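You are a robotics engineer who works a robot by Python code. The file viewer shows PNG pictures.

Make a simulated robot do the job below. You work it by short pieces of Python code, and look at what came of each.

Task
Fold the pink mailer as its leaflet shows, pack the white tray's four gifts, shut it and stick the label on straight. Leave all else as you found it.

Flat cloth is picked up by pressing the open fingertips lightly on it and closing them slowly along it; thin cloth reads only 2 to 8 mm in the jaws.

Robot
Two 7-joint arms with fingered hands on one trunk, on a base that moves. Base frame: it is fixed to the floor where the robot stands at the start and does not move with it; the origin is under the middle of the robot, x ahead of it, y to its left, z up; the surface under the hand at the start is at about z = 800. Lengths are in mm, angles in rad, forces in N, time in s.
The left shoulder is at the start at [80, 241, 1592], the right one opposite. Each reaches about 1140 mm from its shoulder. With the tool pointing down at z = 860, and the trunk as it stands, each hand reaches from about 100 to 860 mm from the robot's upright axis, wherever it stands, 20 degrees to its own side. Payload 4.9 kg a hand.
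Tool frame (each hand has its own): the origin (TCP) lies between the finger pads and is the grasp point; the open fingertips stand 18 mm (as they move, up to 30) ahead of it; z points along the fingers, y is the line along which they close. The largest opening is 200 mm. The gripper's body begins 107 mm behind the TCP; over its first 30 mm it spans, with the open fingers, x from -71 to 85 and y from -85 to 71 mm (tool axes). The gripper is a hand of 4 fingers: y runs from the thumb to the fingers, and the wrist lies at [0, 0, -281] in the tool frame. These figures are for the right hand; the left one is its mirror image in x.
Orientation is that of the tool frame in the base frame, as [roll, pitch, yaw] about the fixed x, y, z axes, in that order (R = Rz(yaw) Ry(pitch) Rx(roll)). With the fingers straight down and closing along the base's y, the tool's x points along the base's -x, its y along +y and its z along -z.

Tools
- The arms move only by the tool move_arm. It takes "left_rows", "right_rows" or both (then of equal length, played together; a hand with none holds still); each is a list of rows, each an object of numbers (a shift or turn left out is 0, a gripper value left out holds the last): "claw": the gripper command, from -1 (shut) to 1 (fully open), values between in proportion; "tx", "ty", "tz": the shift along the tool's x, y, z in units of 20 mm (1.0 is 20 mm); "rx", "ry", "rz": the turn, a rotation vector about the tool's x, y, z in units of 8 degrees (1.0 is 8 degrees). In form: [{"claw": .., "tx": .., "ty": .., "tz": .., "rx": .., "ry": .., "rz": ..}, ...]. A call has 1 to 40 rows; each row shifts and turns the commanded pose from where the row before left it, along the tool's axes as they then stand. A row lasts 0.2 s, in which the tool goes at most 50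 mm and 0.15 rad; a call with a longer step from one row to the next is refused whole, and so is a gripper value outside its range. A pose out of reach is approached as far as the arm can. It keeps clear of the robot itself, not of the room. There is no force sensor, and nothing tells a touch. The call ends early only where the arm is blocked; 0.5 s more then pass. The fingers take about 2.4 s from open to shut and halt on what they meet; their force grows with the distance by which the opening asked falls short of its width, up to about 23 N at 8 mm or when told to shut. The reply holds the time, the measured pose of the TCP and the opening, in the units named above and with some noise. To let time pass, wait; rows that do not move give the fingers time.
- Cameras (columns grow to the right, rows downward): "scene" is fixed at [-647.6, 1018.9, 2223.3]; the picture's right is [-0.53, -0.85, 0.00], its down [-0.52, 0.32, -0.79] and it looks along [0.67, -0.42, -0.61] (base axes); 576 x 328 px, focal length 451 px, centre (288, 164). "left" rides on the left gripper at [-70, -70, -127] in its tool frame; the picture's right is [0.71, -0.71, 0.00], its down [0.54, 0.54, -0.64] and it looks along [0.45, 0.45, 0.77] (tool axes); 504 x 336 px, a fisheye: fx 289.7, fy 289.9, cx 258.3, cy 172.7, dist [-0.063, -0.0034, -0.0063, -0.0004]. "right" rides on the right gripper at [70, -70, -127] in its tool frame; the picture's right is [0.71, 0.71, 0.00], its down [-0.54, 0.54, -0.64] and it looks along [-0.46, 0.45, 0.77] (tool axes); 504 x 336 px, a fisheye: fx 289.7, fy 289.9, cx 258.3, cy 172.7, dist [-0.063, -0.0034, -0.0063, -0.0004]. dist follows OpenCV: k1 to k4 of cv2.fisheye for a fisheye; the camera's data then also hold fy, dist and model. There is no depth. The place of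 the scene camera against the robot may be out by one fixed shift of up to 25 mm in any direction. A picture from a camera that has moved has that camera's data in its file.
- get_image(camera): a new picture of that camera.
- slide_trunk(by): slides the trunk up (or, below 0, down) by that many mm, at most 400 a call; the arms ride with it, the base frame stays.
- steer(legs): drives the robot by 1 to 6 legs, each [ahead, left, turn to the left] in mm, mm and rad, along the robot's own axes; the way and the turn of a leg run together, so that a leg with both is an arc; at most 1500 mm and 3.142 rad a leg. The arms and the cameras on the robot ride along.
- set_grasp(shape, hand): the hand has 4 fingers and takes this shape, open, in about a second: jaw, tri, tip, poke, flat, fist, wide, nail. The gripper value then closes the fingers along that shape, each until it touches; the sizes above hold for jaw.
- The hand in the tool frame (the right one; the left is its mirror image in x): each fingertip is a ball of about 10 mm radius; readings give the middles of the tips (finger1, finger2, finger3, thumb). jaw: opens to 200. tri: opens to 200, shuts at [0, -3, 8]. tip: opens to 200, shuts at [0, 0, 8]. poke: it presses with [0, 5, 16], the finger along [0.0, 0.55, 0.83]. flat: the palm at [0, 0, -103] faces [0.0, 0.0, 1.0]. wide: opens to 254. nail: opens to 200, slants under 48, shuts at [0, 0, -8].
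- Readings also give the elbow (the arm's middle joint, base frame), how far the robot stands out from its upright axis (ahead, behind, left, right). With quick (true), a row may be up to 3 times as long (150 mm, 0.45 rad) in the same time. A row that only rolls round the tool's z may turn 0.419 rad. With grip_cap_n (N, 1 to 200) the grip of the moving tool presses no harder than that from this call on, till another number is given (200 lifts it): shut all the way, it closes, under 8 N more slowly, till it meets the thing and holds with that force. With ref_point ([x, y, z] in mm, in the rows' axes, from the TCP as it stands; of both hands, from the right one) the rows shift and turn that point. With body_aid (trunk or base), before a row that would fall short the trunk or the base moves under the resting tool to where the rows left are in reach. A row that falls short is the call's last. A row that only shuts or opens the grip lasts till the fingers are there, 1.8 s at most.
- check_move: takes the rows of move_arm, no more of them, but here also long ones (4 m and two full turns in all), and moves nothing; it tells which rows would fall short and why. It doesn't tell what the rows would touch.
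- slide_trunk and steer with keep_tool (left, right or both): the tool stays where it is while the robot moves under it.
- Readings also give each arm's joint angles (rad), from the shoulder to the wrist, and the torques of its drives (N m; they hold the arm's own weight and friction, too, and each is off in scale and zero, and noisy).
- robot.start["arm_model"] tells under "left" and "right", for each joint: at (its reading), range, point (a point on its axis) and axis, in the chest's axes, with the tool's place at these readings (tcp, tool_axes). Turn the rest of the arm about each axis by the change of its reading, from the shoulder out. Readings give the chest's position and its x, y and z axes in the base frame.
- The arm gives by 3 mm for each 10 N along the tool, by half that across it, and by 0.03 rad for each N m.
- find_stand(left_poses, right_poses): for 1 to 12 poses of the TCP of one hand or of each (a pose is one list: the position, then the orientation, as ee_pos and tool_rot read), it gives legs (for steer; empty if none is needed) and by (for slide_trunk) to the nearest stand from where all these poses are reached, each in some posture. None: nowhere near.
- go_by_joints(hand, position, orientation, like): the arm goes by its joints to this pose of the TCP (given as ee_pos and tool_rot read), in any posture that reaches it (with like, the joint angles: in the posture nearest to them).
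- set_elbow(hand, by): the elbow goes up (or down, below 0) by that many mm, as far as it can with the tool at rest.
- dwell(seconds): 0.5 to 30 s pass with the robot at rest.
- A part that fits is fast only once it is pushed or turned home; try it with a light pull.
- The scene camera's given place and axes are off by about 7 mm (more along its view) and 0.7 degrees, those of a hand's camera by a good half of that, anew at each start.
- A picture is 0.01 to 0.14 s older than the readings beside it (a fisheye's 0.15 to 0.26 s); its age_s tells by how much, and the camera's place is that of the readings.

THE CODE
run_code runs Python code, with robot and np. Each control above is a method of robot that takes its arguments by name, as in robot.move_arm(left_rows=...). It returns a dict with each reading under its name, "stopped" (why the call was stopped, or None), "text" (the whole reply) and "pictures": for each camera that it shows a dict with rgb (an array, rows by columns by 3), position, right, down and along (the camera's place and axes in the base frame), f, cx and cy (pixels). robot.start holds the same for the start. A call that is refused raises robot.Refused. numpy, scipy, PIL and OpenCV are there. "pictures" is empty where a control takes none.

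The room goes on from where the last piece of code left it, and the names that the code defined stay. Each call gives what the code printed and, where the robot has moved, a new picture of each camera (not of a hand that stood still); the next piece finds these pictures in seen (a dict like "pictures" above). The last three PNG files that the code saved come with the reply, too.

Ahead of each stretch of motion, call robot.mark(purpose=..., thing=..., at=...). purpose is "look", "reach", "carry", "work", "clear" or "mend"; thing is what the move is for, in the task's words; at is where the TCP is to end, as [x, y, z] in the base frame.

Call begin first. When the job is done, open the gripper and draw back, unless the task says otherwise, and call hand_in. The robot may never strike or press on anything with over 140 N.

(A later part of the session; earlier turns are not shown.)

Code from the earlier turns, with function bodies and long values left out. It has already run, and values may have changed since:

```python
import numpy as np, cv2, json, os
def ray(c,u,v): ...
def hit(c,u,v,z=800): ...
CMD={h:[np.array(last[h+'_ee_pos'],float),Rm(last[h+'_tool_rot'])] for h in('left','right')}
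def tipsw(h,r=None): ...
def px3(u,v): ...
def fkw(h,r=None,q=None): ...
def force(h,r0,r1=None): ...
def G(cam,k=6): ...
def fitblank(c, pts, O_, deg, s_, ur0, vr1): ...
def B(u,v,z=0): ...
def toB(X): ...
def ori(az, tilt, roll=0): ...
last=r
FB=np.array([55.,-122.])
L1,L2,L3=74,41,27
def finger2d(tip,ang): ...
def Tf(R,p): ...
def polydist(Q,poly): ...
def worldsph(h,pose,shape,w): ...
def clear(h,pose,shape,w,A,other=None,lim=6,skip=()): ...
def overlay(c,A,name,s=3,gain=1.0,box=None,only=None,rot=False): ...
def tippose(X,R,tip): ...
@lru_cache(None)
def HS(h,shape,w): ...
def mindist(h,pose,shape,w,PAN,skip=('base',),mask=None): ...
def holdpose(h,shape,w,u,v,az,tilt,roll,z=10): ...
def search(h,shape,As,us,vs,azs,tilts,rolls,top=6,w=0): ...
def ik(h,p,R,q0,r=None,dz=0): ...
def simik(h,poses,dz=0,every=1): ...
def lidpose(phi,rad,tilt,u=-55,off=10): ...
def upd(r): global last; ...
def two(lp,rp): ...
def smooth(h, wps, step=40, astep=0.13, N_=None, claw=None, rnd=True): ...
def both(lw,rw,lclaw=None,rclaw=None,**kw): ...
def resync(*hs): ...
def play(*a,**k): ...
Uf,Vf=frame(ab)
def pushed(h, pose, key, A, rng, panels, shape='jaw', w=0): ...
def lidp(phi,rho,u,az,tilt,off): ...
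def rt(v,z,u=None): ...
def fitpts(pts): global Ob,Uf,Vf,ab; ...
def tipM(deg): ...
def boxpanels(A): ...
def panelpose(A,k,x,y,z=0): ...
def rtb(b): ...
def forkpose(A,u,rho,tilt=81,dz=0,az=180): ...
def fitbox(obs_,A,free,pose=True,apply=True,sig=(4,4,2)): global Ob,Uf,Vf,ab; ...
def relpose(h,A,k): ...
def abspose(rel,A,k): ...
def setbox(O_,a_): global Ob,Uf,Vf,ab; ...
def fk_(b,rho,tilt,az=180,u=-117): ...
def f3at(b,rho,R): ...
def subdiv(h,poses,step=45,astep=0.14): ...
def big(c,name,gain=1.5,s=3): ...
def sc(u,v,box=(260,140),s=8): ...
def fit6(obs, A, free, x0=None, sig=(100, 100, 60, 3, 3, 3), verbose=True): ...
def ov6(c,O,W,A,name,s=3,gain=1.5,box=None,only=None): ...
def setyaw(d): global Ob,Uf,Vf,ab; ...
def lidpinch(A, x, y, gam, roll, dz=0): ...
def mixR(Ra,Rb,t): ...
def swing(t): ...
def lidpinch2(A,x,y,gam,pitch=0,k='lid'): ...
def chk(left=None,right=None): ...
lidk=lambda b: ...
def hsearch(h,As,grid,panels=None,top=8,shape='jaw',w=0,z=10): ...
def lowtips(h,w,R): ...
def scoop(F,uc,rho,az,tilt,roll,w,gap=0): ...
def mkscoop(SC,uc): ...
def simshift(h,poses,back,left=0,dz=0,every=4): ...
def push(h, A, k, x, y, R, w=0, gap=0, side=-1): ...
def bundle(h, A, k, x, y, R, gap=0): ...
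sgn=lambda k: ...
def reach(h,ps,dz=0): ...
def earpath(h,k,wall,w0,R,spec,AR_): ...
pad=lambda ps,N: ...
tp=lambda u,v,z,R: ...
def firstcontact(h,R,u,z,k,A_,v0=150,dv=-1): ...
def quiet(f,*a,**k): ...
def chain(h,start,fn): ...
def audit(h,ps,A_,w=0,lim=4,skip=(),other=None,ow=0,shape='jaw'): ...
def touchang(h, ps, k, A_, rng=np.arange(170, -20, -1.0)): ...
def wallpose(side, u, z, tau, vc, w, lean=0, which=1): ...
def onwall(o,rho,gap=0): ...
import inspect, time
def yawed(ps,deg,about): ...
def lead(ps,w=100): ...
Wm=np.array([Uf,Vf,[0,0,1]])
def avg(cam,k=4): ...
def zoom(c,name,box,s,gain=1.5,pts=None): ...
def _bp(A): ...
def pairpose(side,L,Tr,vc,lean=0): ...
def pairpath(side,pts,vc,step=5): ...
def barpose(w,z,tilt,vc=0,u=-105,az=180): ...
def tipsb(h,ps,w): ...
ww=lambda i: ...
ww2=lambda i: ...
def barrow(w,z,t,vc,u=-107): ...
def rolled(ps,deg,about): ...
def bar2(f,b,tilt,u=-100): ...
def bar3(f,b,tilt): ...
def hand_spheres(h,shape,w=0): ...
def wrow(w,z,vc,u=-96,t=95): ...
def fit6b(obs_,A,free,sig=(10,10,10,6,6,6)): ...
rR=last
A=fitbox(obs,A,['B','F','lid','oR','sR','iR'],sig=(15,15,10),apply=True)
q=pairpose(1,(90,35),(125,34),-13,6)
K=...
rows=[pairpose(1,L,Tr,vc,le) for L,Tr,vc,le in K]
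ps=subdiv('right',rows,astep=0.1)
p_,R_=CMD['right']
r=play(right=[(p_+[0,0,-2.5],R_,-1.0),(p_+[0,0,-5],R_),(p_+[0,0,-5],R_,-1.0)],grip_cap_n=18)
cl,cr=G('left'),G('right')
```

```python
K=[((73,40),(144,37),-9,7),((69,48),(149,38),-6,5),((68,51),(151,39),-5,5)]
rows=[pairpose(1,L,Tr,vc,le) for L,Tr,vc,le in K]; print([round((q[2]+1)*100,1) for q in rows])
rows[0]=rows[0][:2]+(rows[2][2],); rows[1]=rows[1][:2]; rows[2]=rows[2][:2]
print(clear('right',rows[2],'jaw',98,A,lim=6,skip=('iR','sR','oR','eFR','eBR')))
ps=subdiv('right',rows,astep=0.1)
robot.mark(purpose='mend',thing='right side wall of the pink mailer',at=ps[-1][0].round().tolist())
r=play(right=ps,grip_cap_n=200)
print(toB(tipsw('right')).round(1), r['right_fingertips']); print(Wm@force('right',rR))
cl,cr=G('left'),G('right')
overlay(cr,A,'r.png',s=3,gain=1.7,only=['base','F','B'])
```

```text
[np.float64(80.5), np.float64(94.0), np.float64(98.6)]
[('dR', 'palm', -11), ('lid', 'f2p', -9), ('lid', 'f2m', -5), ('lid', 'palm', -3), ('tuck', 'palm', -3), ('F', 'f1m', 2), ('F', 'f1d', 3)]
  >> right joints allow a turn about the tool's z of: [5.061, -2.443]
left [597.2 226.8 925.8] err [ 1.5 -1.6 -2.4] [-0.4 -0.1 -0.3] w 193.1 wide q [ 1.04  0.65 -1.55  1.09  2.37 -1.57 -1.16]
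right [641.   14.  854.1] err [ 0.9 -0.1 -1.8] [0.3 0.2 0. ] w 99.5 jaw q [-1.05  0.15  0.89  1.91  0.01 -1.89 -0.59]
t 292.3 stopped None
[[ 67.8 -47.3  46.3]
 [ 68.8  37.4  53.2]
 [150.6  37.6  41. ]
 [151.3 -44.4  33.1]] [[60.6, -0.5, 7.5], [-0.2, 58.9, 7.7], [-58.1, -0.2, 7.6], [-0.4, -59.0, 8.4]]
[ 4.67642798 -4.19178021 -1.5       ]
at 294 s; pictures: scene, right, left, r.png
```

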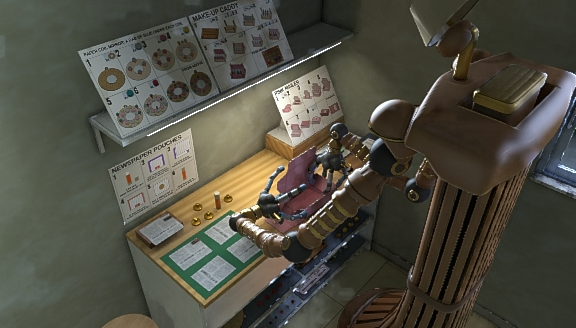

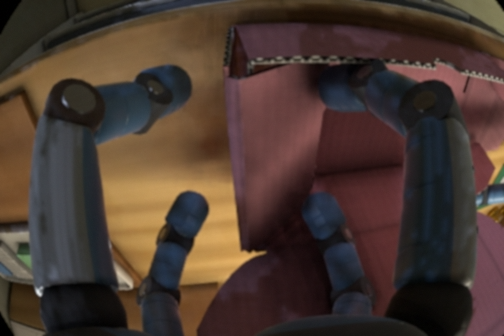

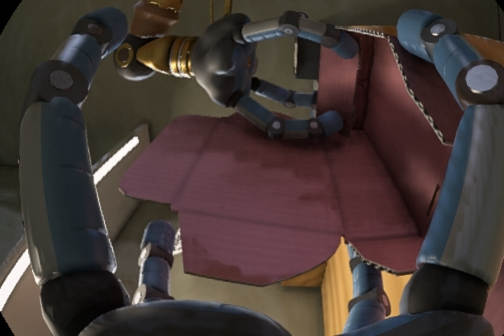

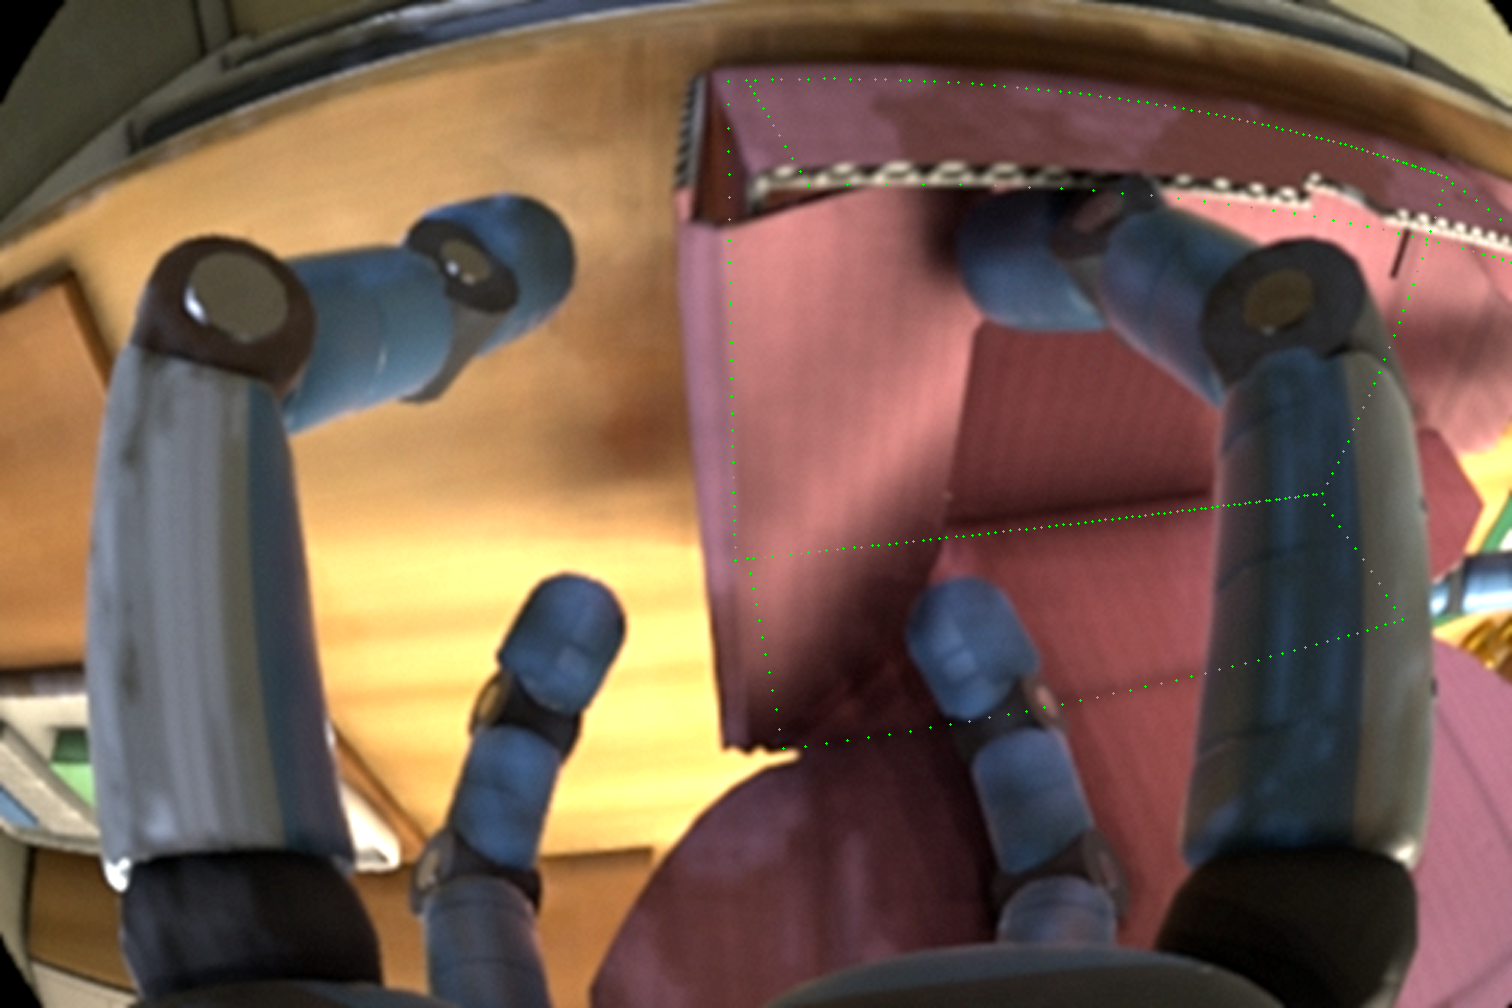

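```python
pts=[((68,51),(151,39)),((74,43),(148,37)),((81,37),(145,35)),((88,34),(142,33)),((94,32),(139,32))]
rows=[]; seq=[]
for (L0,T0),(L1,T1) in zip(pts[:-1],pts[1:]):
    for f in (0.5,1.0): seq.append((np.array(L0)+(np.array(L1)-L0)*f,np.array(T0)+(np.array(T1)-T0)*f))
for i,(L,Tr) in enumerate(seq): rows.append(pairpose(1,L,Tr,float(np.interp(i,[0,7],[-6,-12])),float(np.interp(i,[0,7],[5,7]))))
print([round((q[2]+1)*100,1) for q in rows])
ps=subdiv('right',rows,astep=0.1)
robot.mark(purpose='work',thing='right side wall of the pink mailer, pressed against the ears',at=ps[-1][0].round().tolist())
r=play(right=ps)
print(toB(tipsw('right')).round(1), r['right_fingertips']); print(Wm@force('right',rR))
cl,cr=G('left'),G('right')
overlay(cr,A,'r.png',s=3,gain=1.7,only=['base','F','B'])
```

```text
[np.float64(91.7), np.float64(85.0), np.float64(77.7), np.float64(70.6), np.float64(63.5), np.float64(56.4), np.float64(50.0), np.float64(43.6)]
  >> right joints allow a turn about the tool's z of: [4.887, -2.443]
left [596.9 227.1 925.7] err [ 1.2 -1.3 -2.5] [-0.2 -0.1 -0.2] w 223.0 wide q [ 1.04  0.65 -1.55  1.09  2.37 -1.57 -1.16]
right [634.9   8.1 844. ] err [1.1 1.4 1.1] [0.3 0.2 0. ] w 55.9 jaw q [-1.09  0.12  0.83  1.91 -0.12 -1.87 -0.54]
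t 296.7 stopped None
[[ 98.2 -23.7  40.5]
 [ 98.9   0.7  42.2]
 [131.7   3.1  41.3]
 [133.1 -28.7  38.3]] [[20.7, 3.6, -0.8], [2.9, 20.4, 0.4], [-21.9, -1.2, 1.4], [-0.3, -24.8, 0.5]]
[ 3.13017132 -3.46439425  8.3       ]
at 297 s; pictures: scene, right, left, r.png
```

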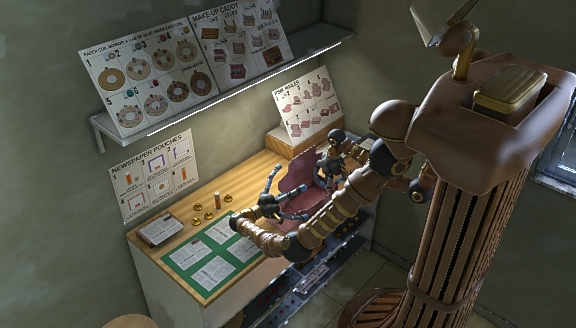

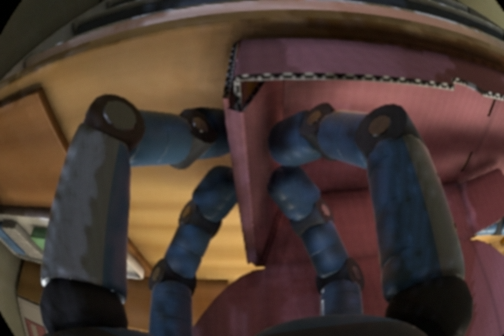

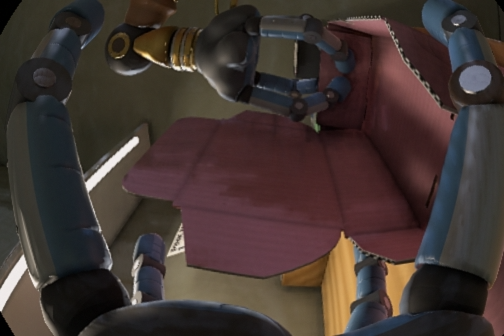

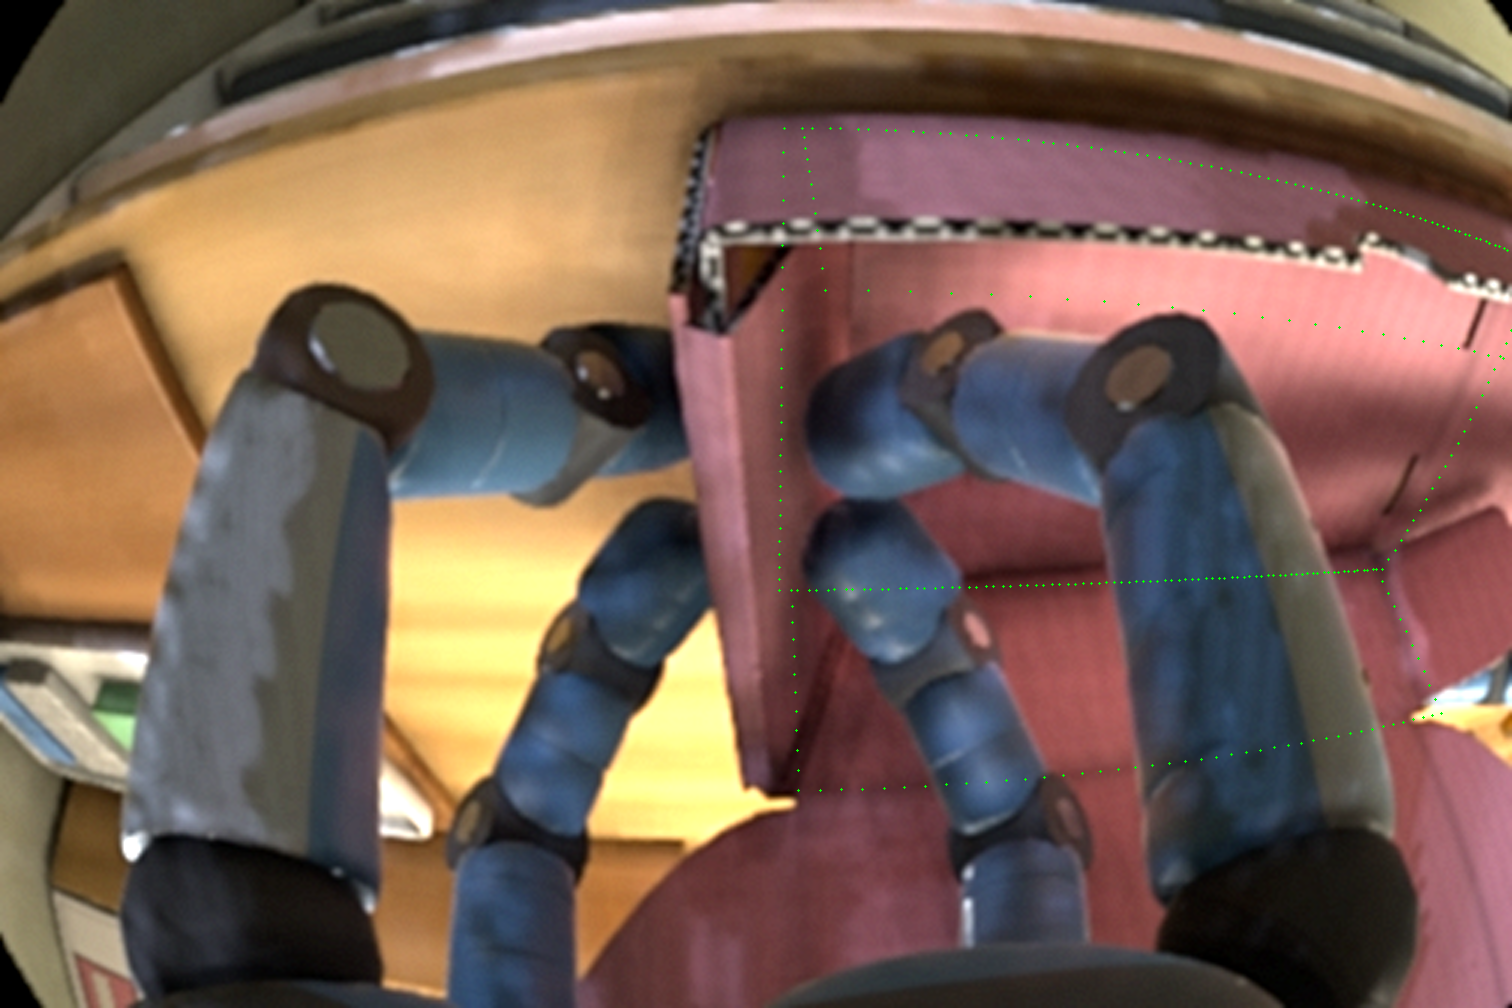

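```python
print(last['text'])
cl=avg('left'); cr=avg('right')
overlay(cl,A,'l.png',s=3,gain=1.7,only=['base'])
zoom(cl,'z.png',(290,0,400,150),8,2.4)
zoom(cr,'r.png',(200,25,330,135),10,2.0)
```

```text
time: 296.7
left_ee_pos: [596.9, 227.1, 925.7]
left_tool_rot: [1.442, 0.779, -0.007]
left_grip_width: 223.0
left_shape: wide
left_fingertips: [[-121.1, -0.2, 1.5], [-0.3, 120.9, 1.7], [120.4, -0.3, 1.1], [0.1, -122.1, 1.2]]
left_joint angles: [1.038, 0.651, -1.546, 1.086, 2.374, -1.571, -1.155]
left_joint torques: [-0.52, 22.3, 8.76, 10.83, 2.19, -0.73, 0.12]
left_elbow: [197.9, 459.2, 1081.6]
right_ee_pos: [634.9, 8.1, 844.0]
right_tool_rot: [3.052, 0.08, 2.571]
right_grip_width: 55.9
right_shape: jaw
right_fingertips: [[20.7, 3.6, -0.8], [2.9, 20.4, 0.4], [-21.9, -1.2, 1.4], [-0.3, -24.8, 0.5]]
right_joint angles: [-1.087, 0.117, 0.829, 1.913, -0.117, -1.868, -0.536]
right_joint torques: [0.61, 8.37, 3.41, 10.17, -0.19, -0.96, -0.49]
right_elbow: [249.1, -185.7, 994.6]
right joints allow a turn about the tool's z of: [4.887, -2.443]
trunk travel left (down, up): [-454.0, 386.0]
robot x, y, heading: [66.0, -44.7, 0.253]
stands out: [685.0, 300.0, 544.0, 344.0]
chest position: [71.1, -39.9, 1434.1]
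chest axes: [[0.9681, 0.2505, -0.003], [-0.2505, 0.9681, -0.0016], [0.0025, 0.0023, 1.0]]
at 297 s; pictures: l.png, z.png, r.png
```

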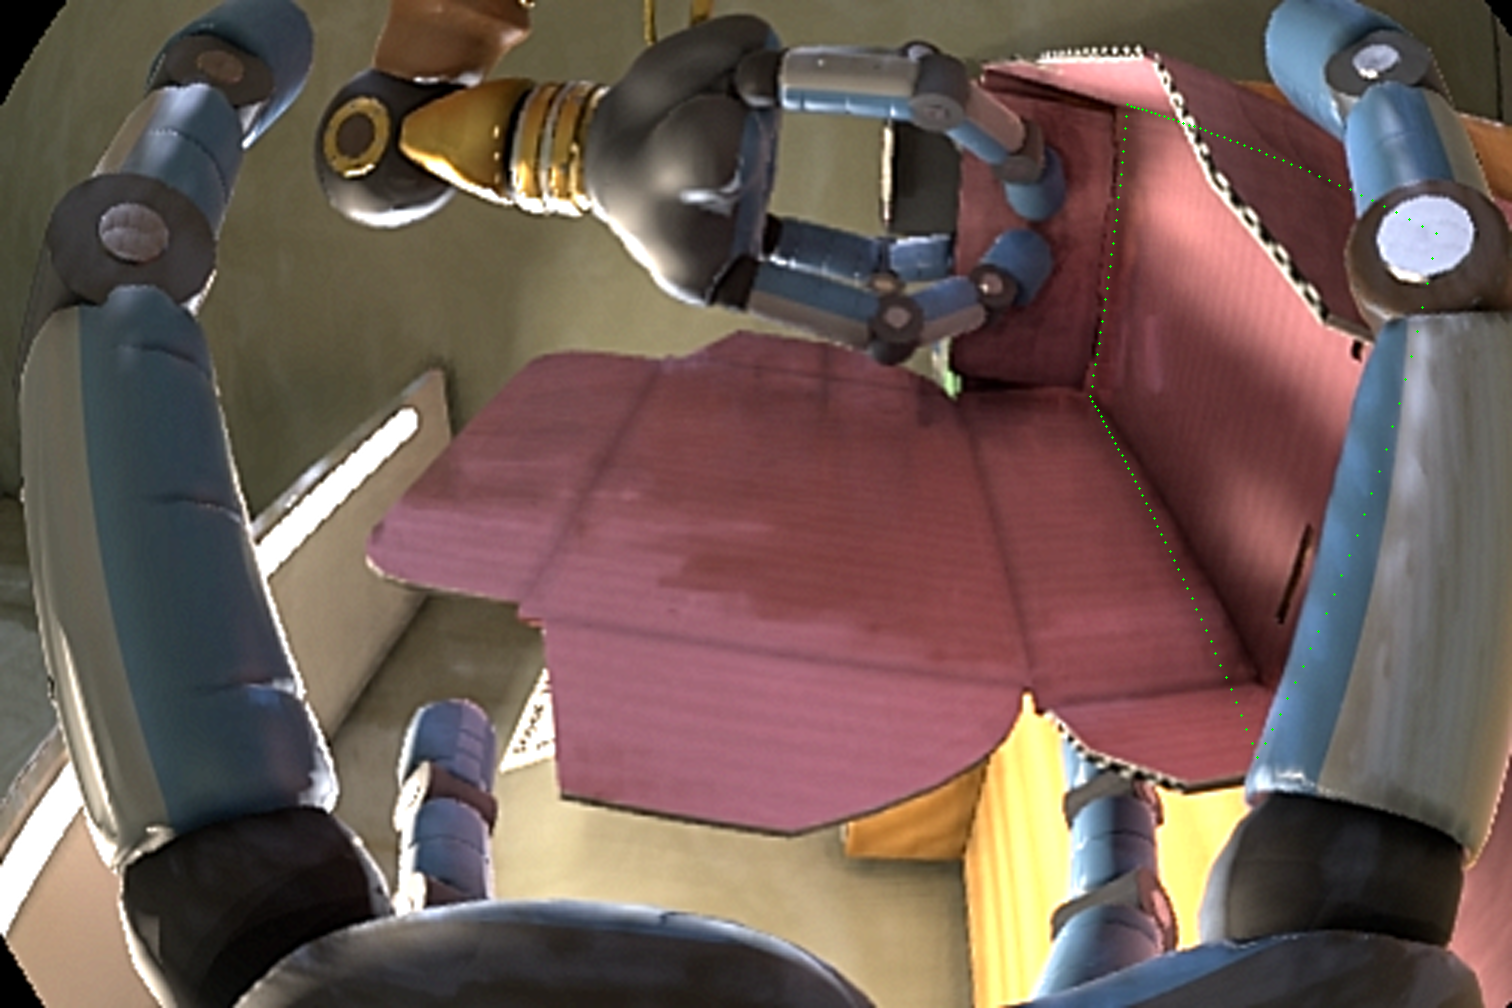

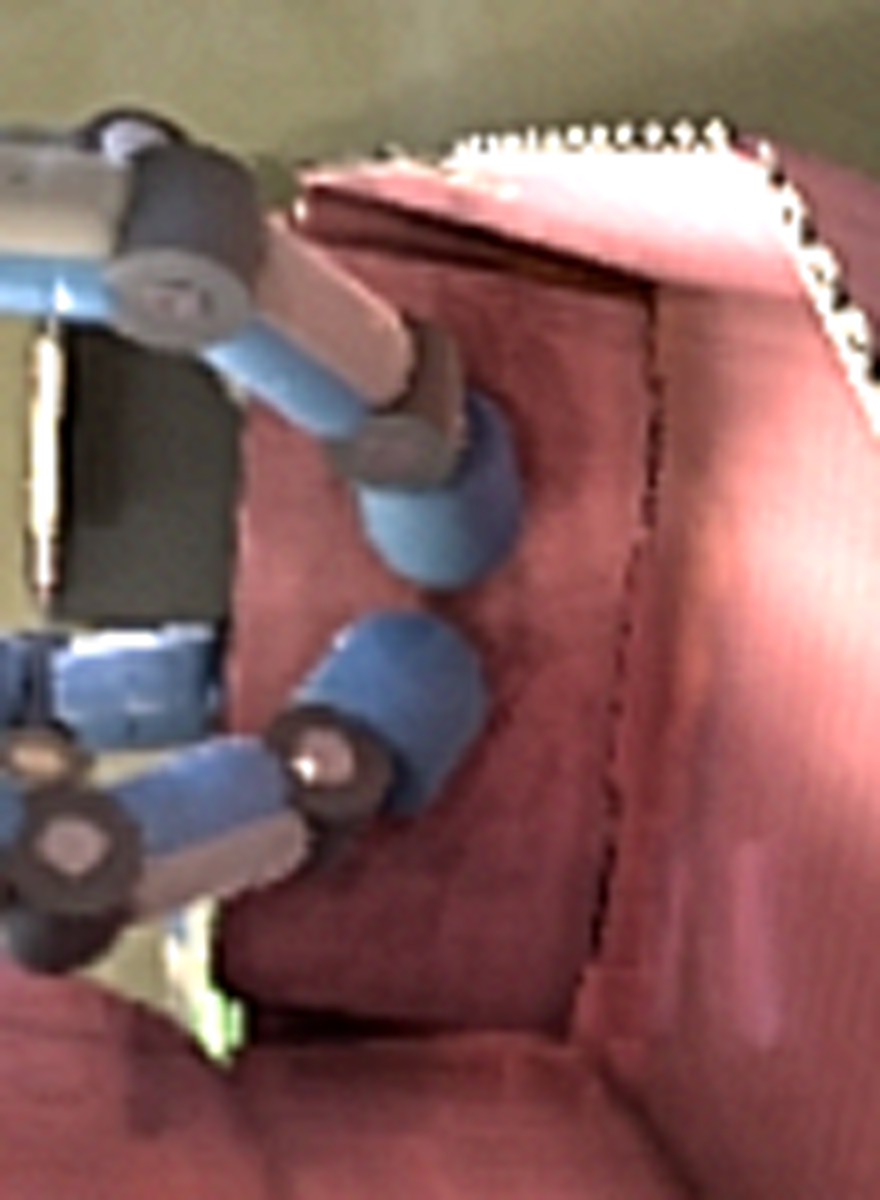

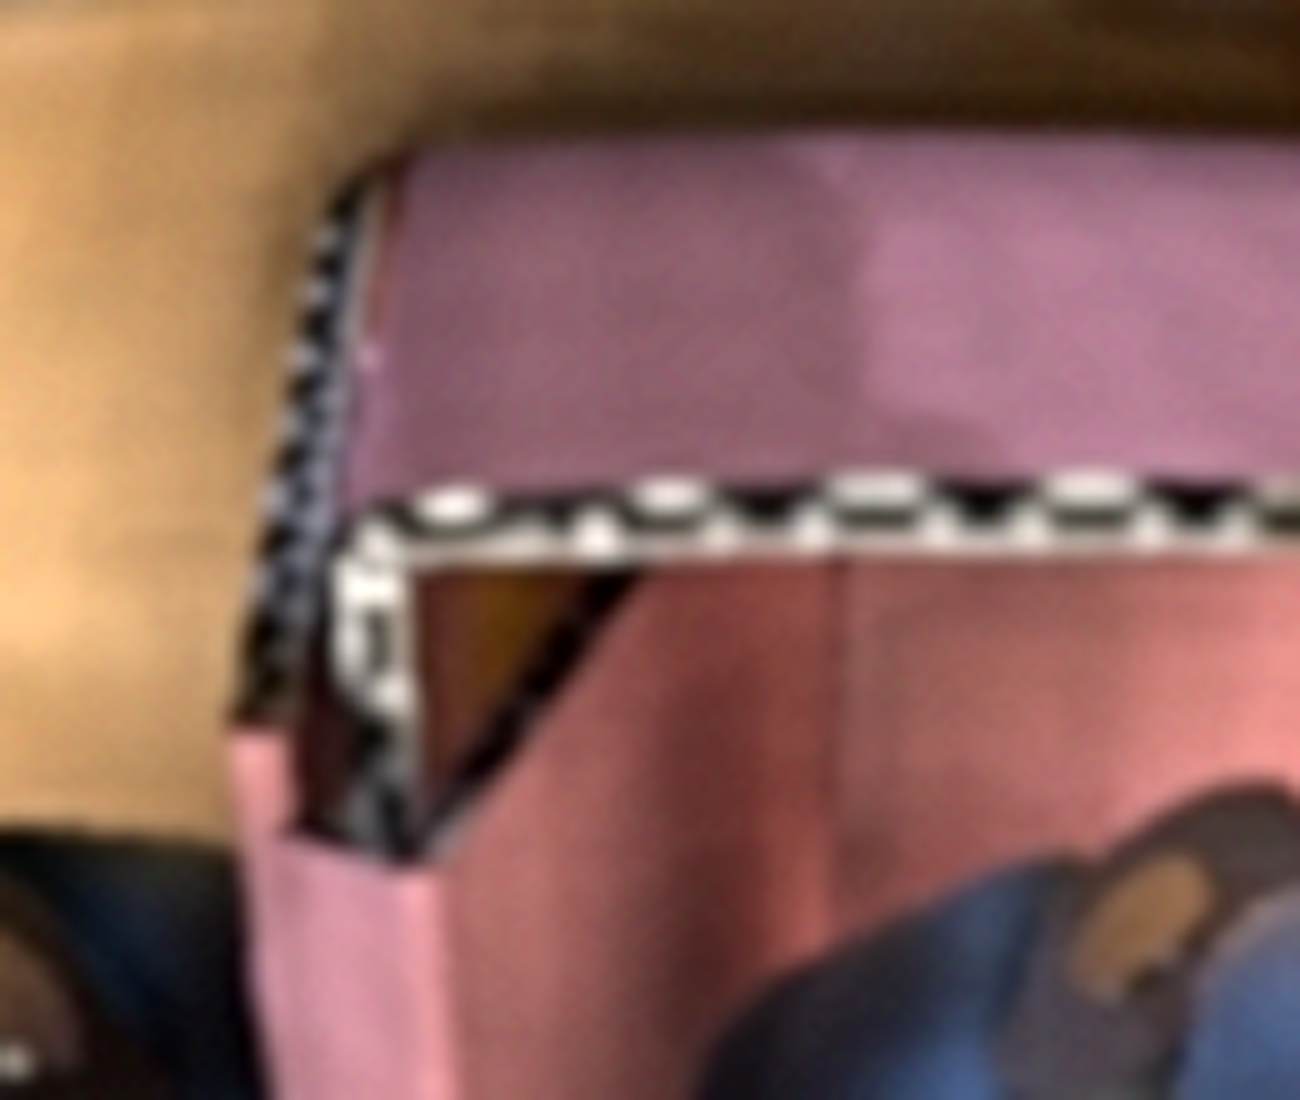

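```python
obs=[(cl,('base',106,67.5),(1090,390)),(cl,('B',106,63.5),(957,398)),(cl,('B',-106,63.5),(1035,708)),(cl,('base',-106,67.5),(1262,680)),(cl,('lid',-98.5,130),(520,620)),(cl,('F',106,63.5),(1150,52)),(cl,('F',-106,63.5),(982,66)),(cl,('base',-102.4,49),(1281,622)),(cl,('base',-102.4,21.5),(1309,526)),(cl,('iR',-64,61),(1083,385)),(cl,('iR',64,61),(1114,108)),(cl,('eFL',-44,63),(1325,322)),(cl,('eBL',44,63),(1185,790)),
(cr,('oR',68,0),(708,130)),(cr,('oR',68,62.5),(675,293)),(cr,('iR',64,0),(727,335)),(cr,('F',-106,63.5),(708,235)),(cr,('oR',-68,62.5),(747,787)),(cr,('B',106,63.5),(772,797)),(cr,('base',-102.4,-49),(1483,300)),(cr,('base',-102.4,-21.5),(1467,348)),(cr,('base',-102.4,21.5),(1416,455)),(cr,('base',-102.4,49),(1388,513))]
A0={**A,'oR':90,'sR':70,'iR':100,'F':82,'B':82}
O6,W6,A6=fit6b(obs,A0,['B','F','lid','oR','sR','iR','eFL','eBL'])
A=fitbox(obs,A0,['B','F','lid','oR','sR','iR','eFL','eBL'],sig=(15,15,10),apply=True)
print(((tipsw('right')-O6)@W6).round(1)); print(toB(tipsw('right')).round(1));print(toB(tipsw('left')).round(1))
print('corners z',[(O6+W6@[a,b,0])[2].round(1) for a,b in[(109,67),(109,-67),(-109,-67),(-109,67)]])
overlay(cr,A,'r.png',s=3,gain=1.7,only=['base','F','B','oR','sR','iR'])
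overlay(cl,A,'l.png',s=3,gain=1.7)
```

```text
d [12.2 -4.9 -1.4 -0.2  0.2  2.6] {'B': 83.4, 'F': 82.0, 'lid': 12.3, 'oR': 89.9, 'sR': 65.5, 'iR': 115.8, 'eFL': 30.4, 'eBL': 28.7} rms 1.8 [0.5, 0.6, 0.0, -1.4, -1.0, 2.3, -0.4, 4.3, -1.9, 0.1, -2.6, -0.1, -0.6, -1.3, -0.5, 2.1, 0.8, 2.2, 0.2, 0.2, -0.4, 0.3, 0.4, 0.3, 0.2, 0.0, -1.2, -1.0, -0.5, 0.7, 0.9, 0.2, -1.7, 0.7, -0.4, -0.7, -2.5, 0.1, 2.9, -8.5, -0.9, -0.2, -0.1, -0.4, -1.4, 0.2]
d [12.  -5.4  2.6] {'B': 83.3, 'F': 82.5, 'lid': 12.2, 'oR': 89.5, 'sR': 73.0, 'iR': 106.8, 'eFL': 30.5, 'eBL': 28.7} res [-1.2, 0.0, -1.9, -1.9, -2.0, 2.2, -1.1, 4.0, -3.4, 0.3, -3.2, -0.5, -2.1, -1.7, -1.2, 1.8, 0.2, 1.8, -0.2, 0.4, -0.3, -0.2, 0.3, 0.2, -0.4, -0.0, -1.1, -0.9, -0.7, 0.9, 1.2, -0.1, -1.4, 1.2, -0.4, 0.8, -2.1, 1.6, 3.5, -8.4, -0.1, 0.0, 0.7, 0.0, -0.6, 0.7]
[626.  -53.5 803. ] 15.14
[[ 84.9 -22.9  42.1]
 [ 86.8   1.5  43.9]
 [119.7   2.4  43.1]
 [119.6 -29.5  40. ]]
[[ 85.3 -22.2  40.5]
 [ 87.1   2.2  42.2]
 [120.    3.   41.3]
 [119.9 -28.8  38.3]]
[[-139.9  -73.8  207.8]
 [-109.1   94.4  208.4]
 [ -94.3   91.7   38. ]
 [-124.8  -76.7   36.6]]
corners z [np.float64(801.0), np.float64(801.4), np.float64(802.3), np.float64(801.8)]
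at 297 s; pictures: r.png, l.png
```

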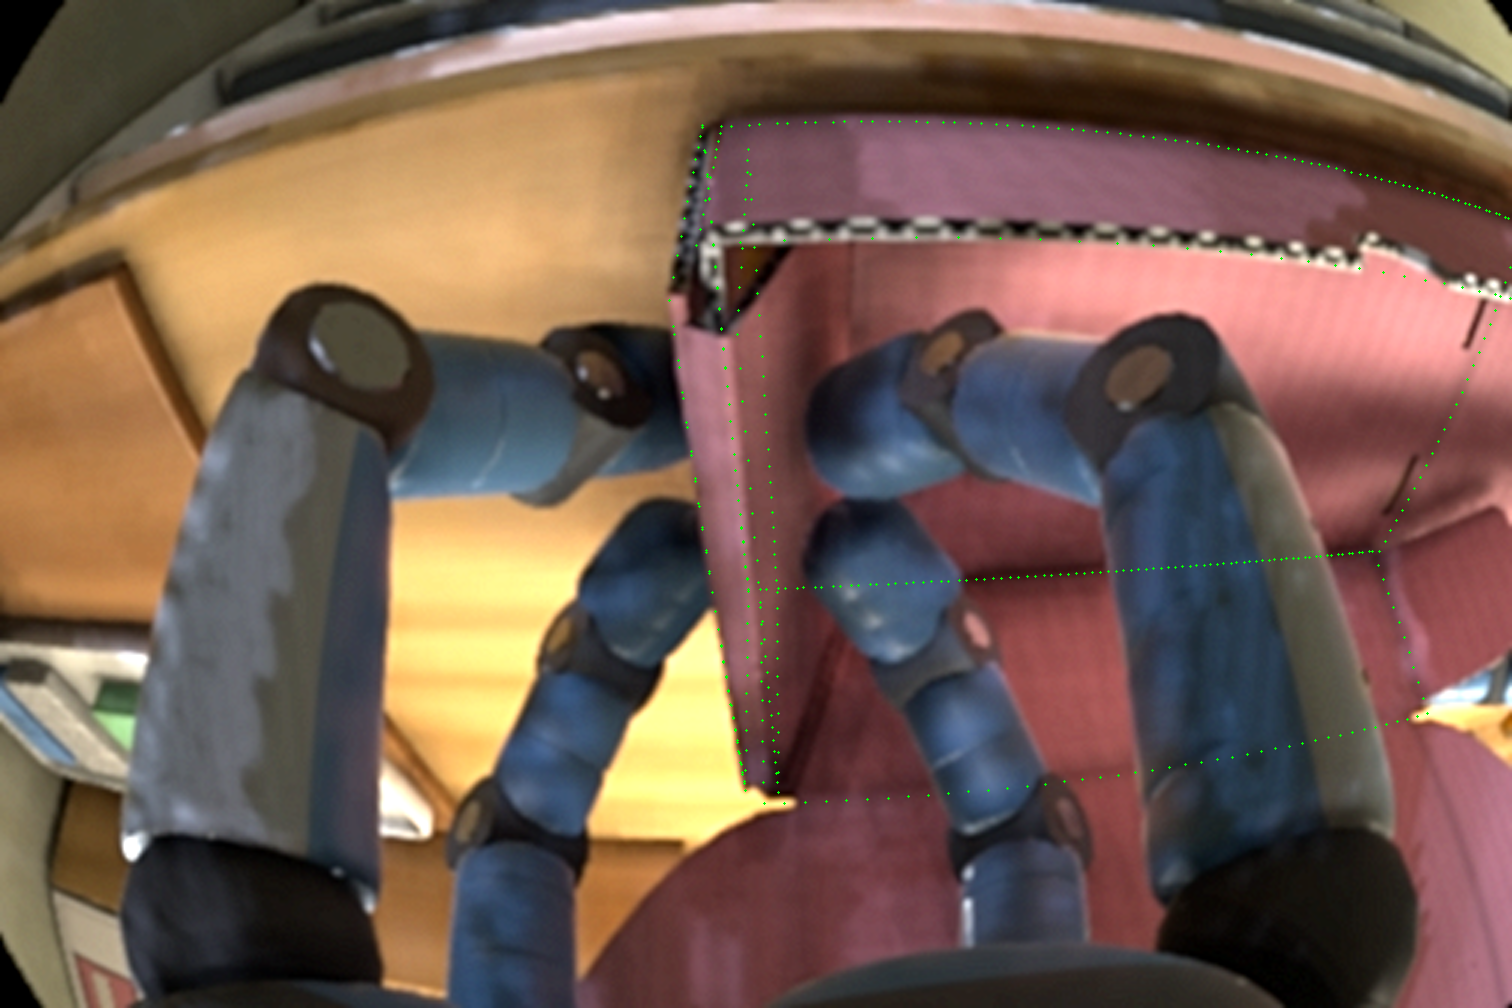

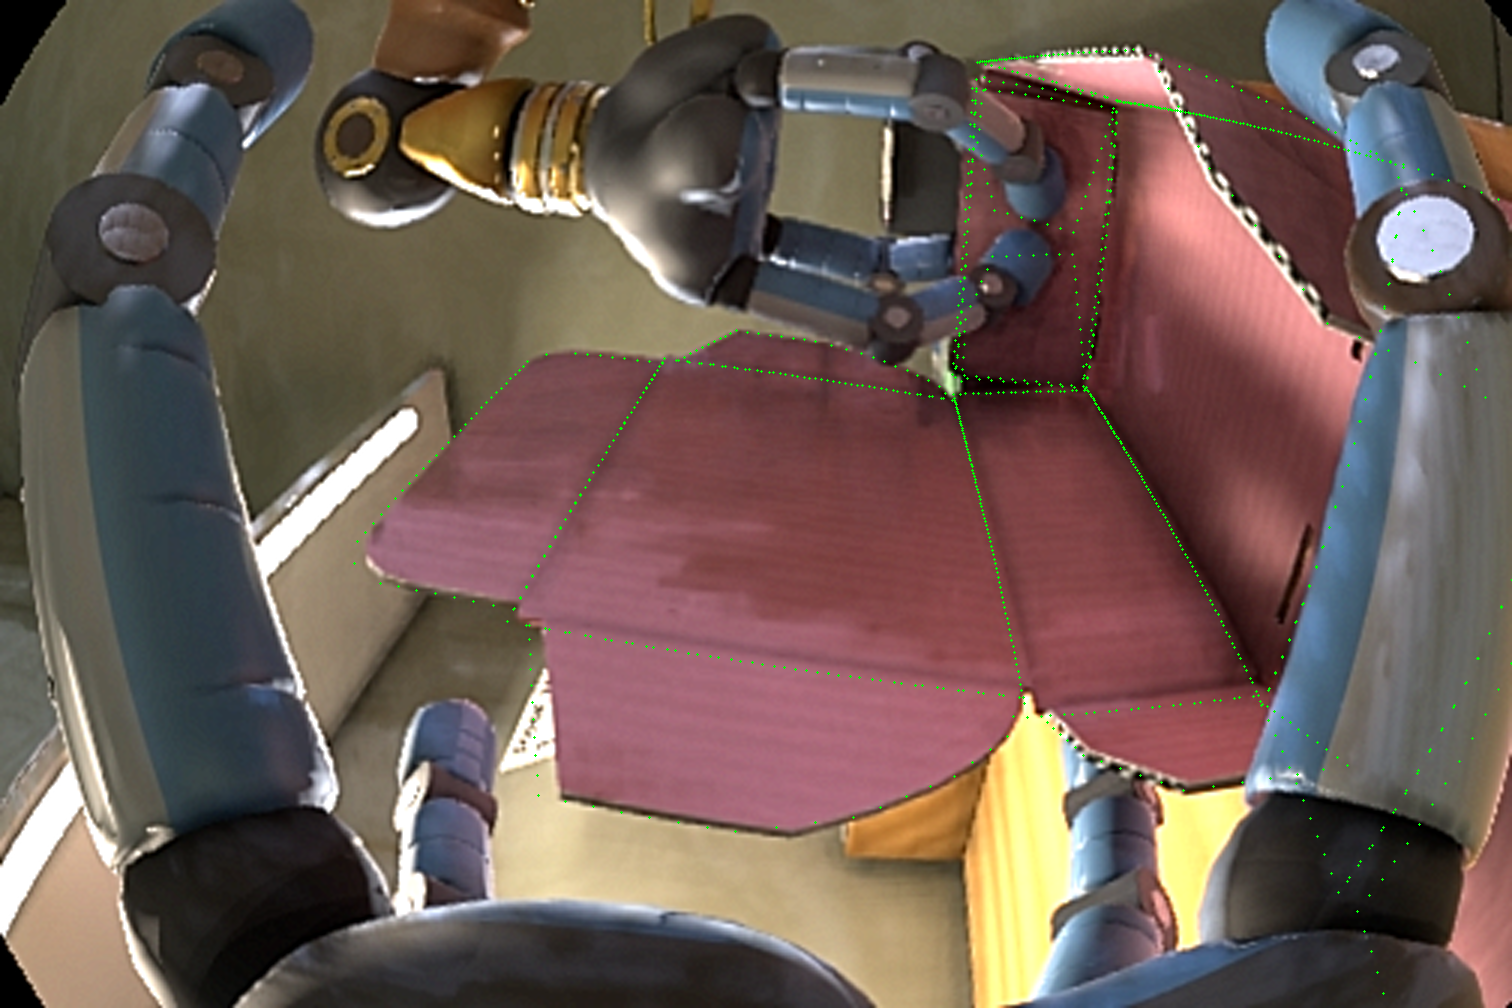

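```python
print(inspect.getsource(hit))
for uv in[(851,250),(849,330),(836,625),(795,790)]:
    print(uv,[toB(hit(cr,px3(*uv),803+z)).round(1).tolist() for z in(0,4)])
for uv in[(790,247),(727,335)]:
    o=cr['position']; d=ray(cr,px3(*uv)); t=(-64-toB(o)[1])/(d@Vf); print(uv,toB(o+t*d).round(1))
zoom(cr,'r.png',(225,70,325,280),6,2.6)
```

```text
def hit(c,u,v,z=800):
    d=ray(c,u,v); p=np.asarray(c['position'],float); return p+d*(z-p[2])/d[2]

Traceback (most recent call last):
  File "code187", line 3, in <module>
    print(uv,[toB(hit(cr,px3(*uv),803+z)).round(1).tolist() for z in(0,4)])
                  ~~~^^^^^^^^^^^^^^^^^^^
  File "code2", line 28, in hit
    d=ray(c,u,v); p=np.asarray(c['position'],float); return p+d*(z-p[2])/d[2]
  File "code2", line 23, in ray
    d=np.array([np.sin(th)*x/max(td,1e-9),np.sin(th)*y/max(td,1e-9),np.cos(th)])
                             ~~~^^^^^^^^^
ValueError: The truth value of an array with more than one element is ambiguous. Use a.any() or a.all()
at 297 s; pictures: none, as the robot has not moved
```

```python
for uv in[(851,250),(849,330),(836,625),(795,790)]:
    print(uv,[toB(hit(cr,*px3(*uv),803+z)).round(1).tolist() for z in(0,4)])
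for uv in[(790,247),(727,335),(755,265)]:
    o=cr['position']; d=ray(cr,*px3(*uv)); t=(-64-toB(o)[1])/(d@Vf); print(uv,toB(o+t*d).round(1), toB(hit(cr,*px3(*uv),803)).round(1))
print(toB(cr['position']))
zoom(cr,'r.png',(225,70,325,280),6,2.6)
```

```text
(851, 250) [[82.0, -39.0, 0.0], [82.4, -41.2, 4.0]]
(849, 330) [[82.3, -19.1, 0.0], [82.7, -21.9, 4.0]]
(836, 625) [[84.3, 86.3, 0.0], [84.6, 80.8, 4.0]]
(795, 790) [[99.3, 201.9, 0.0], [99.2, 193.4, 4.0]]
(790, 247) [ 94.8 -64.   43.3] [ 94.3 -40.1   0. ]
(727, 335) [103.2 -64.   65.2] [108.4 -19.1   0. ]
(755, 265) [ 99.8 -64.   48.1] [101.4 -36.2   0. ]
[  96.14603416 -124.64938255  153.21243635]
at 297 s; pictures: r.png
```

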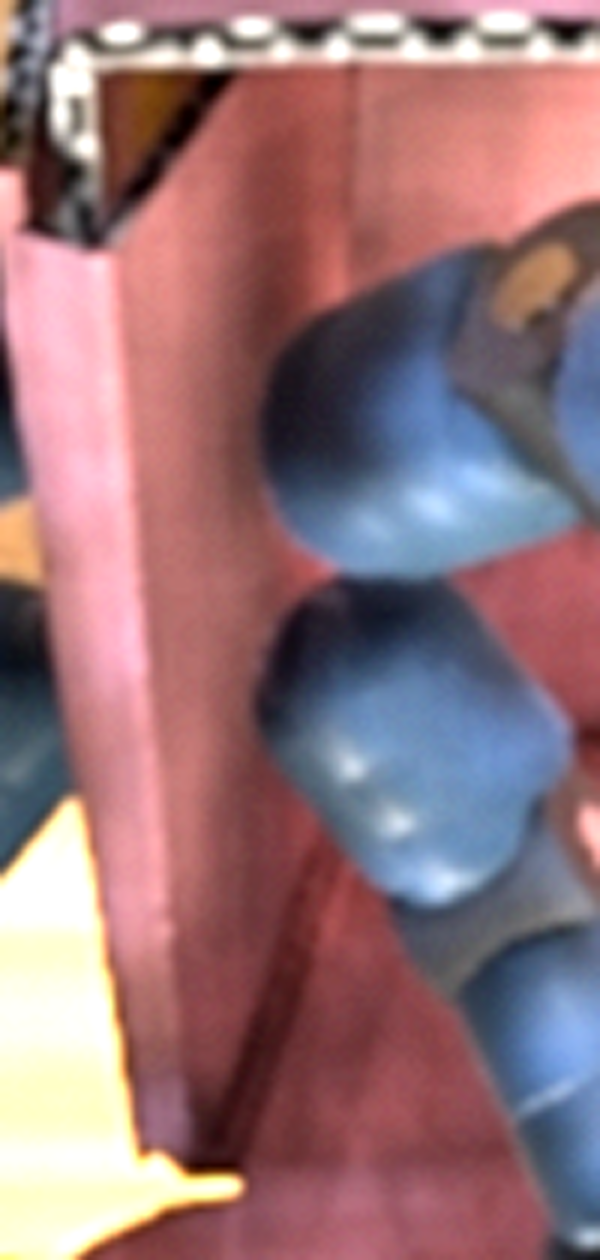

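```python
A.update(sR=70,iR=91)
q0=barpose(250,40,95,2,-103); q1=barpose(250,42,95,0,-92)
print(tipsb('left',CMD['left'],222)[2:], tipsb('left',q1,250))
ps=smooth('left',[q1],step=14,astep=0.05,claw=0.97)
audit('left',ps,A,lambda i:min(250,230+10*i),lim=3); print(reach('left',q1), chk(left=ps))
robot.mark(purpose='reach',thing='front and back walls of the pink mailer',at=ps[-1][0].round().tolist())
r=play(left=ps)
print(toB(tipsw('left')).round(1)); print(toB(tipsw('right')).round(1))
cl,cr=G('left'),G('right')
overlay(cl,A,'l.png',s=3,gain=1.7,only=['base','F','B'])
```

```text
Traceback (most recent call last):
  File "code148", line 2, in barpose
    R=ori(az,tilt,45); P,names=HS('left','jaw',int(round(w))); ti=[i for i,k in enumerate(names) if k.endswith('tip')]
                               ~~^^^^^^^^^^^^^^^^^^^^^^^^^^^^
  File "code20", line 4, in HS
    def HS(h,shape,w): return hand_spheres(h,shape,w)
                              ~~~~~~~~~~~~^^^^^^^^^^^
  File "code169", line 7, in hand_spheres
    J=finger2d((r_,zt),aj); nmf=['f1','f2','f3','th'][i]
  File "code19", line 7, in finger2d
    d=dip-FB; D=min(np.linalg.norm(d),L1+L2-1e-3); e=d/np.linalg.norm(d); x=(L1**2-L2**2+D**2)/(2*D); y=np.sqrt(max(L1**2-x*x,0))
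                                      ~~^~~
TypeError: can only concatenate tuple (not "int") to tuple
at 297 s; pictures: none, as the robot has not moved
```

```python
P_,names_=HS('left','jaw',200); k_=[i for i,x in enumerate(names_) if x=='f2p'][-1]
L1=float(np.linalg.norm(P_[k_,1:3]-FB)); print(L1,L2,L3,FB)
def Wb(): return np.array([Uf,Vf,[0,0,1]])
q1=barpose(250,42,95,0,-92)
print(tipsb('left',CMD['left'],222)[2:], tipsb('left',q1,250))
ps=smooth('left',[q1],step=14,astep=0.05,claw=0.97)
audit('left',ps,A,lambda i:min(250,230+10*i),lim=3); print(len(ps),reach('left',q1), chk(left=ps))
```

```text
74.0 41 27 [  55. -122.]
[[ -94.4   91.2   40.3]
 [-124.4  -77.3   40.3]] [[-108.6  -95.5  232.2]
 [-108.6   95.5  232.2]
 [ -92.    95.5   42. ]
 [ -92.   -95.5   42. ]]
   left 0 [-113.    7.  128.] [('eFL', 'thtip', 1), ('F', 'thtip', 2), ('eFL', 'thd', 2)]
   left 1 [-106.    4.  131.] [('F', 'thtip', 3), ('eFL', 'thd', 3), ('eFL', 'thtip', 3)]
   left 3 [-93.   0. 138.] [('F', 'thd', 2), ('eFL', 'thm', 2), ('eFL', 'thd', 2)]
4 727 every row is in reach
left fingertips at the last pose, as now bent (base frame): [[511.0, 183.0, 1025.0], [676.0, 227.0, 1025.0], [680.0, 213.0, 855.0], [514.0, 168.0, 854.0]]
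at 297 s; pictures: scene
```

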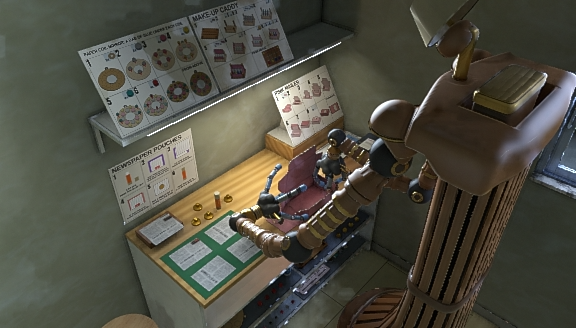

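```python
qa=(CMD['left'][0]-7*Vf+[0,0,5],CMD['left'][1]); q1=barpose(250,33,95,0,-96)
ps=smooth('left',[qa,q1],step=14,astep=0.05,claw=0.97); audit('left',ps,A,lambda i:min(250,232+10*i),lim=3)
robot.mark(purpose='reach',thing='front and back walls of the pink mailer',at=ps[-1][0].round().tolist())
r=play(left=ps,quiet=True)
robot.mark(purpose='work',thing='front and back walls of the pink mailer, held upright',at=ps[-1][0].round().tolist())
r=play(left=[(q1[0],q1[1],-1.0),(q1[0]+[0,0,-3],q1[1])],grip_cap_n=5)
print(toB(tipsw('left')).round(1),r['left_fingertips']); print(toB(tipsw('right')).round(1),r['right_fingertips'])
cl,cr=G('left'),G('right')
overlay(cl,A,'l.png',s=3,gain=1.7,only=['base','F','B'])
overlay(cr,A,'r.png',s=3,gain=1.7,only=['base','F','B'])
```

```text
left 0 [-119.    2.  130.] [('B', 'f3d', 2), ('eBL', 'f3d', 2)]
  >> left joints allow a turn about the tool's z of: [1.92, -4.363]
  >> left joints allow a turn about the tool's z of: [1.92, -4.363]
left [594.6 202.5 926.8] err [ 1.4 -1.4 -1.9] [-0.  -0.2 -0.1] w 203.3 wide q [ 1.28  0.55 -1.66  1.3   2.29 -1.38 -1.09]
right [635.7   9.1 844.1] err [1.9 2.4 1.2] [ 0.3 -0.   0.1] w 55.6 jaw q [-1.09  0.11  0.83  1.91 -0.12 -1.86 -0.53]
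t 300.5 stopped None
[[-92.4 -71.9 196.6]
 [-93.4  71.1 195. ]
 [-87.   87.4  37.6]
 [-85.4 -82.9  40.3]] [[-102.6, -0.2, 9.3], [-0.2, 99.6, 8.0], [122.3, -0.4, 0.4], [-0.2, -118.7, 2.4]]
[[ 86.  -21.2  41.2]
 [ 86.4   3.2  42.3]
 [119.1   3.9  43.8]
 [119.2 -27.8  38.4]] [[19.5, 2.7, -1.5], [2.9, 20.4, 0.4], [-21.9, -1.0, -1.0], [-0.3, -24.8, 0.5]]
at 302 s; pictures: scene, left, l.png, r.png
```

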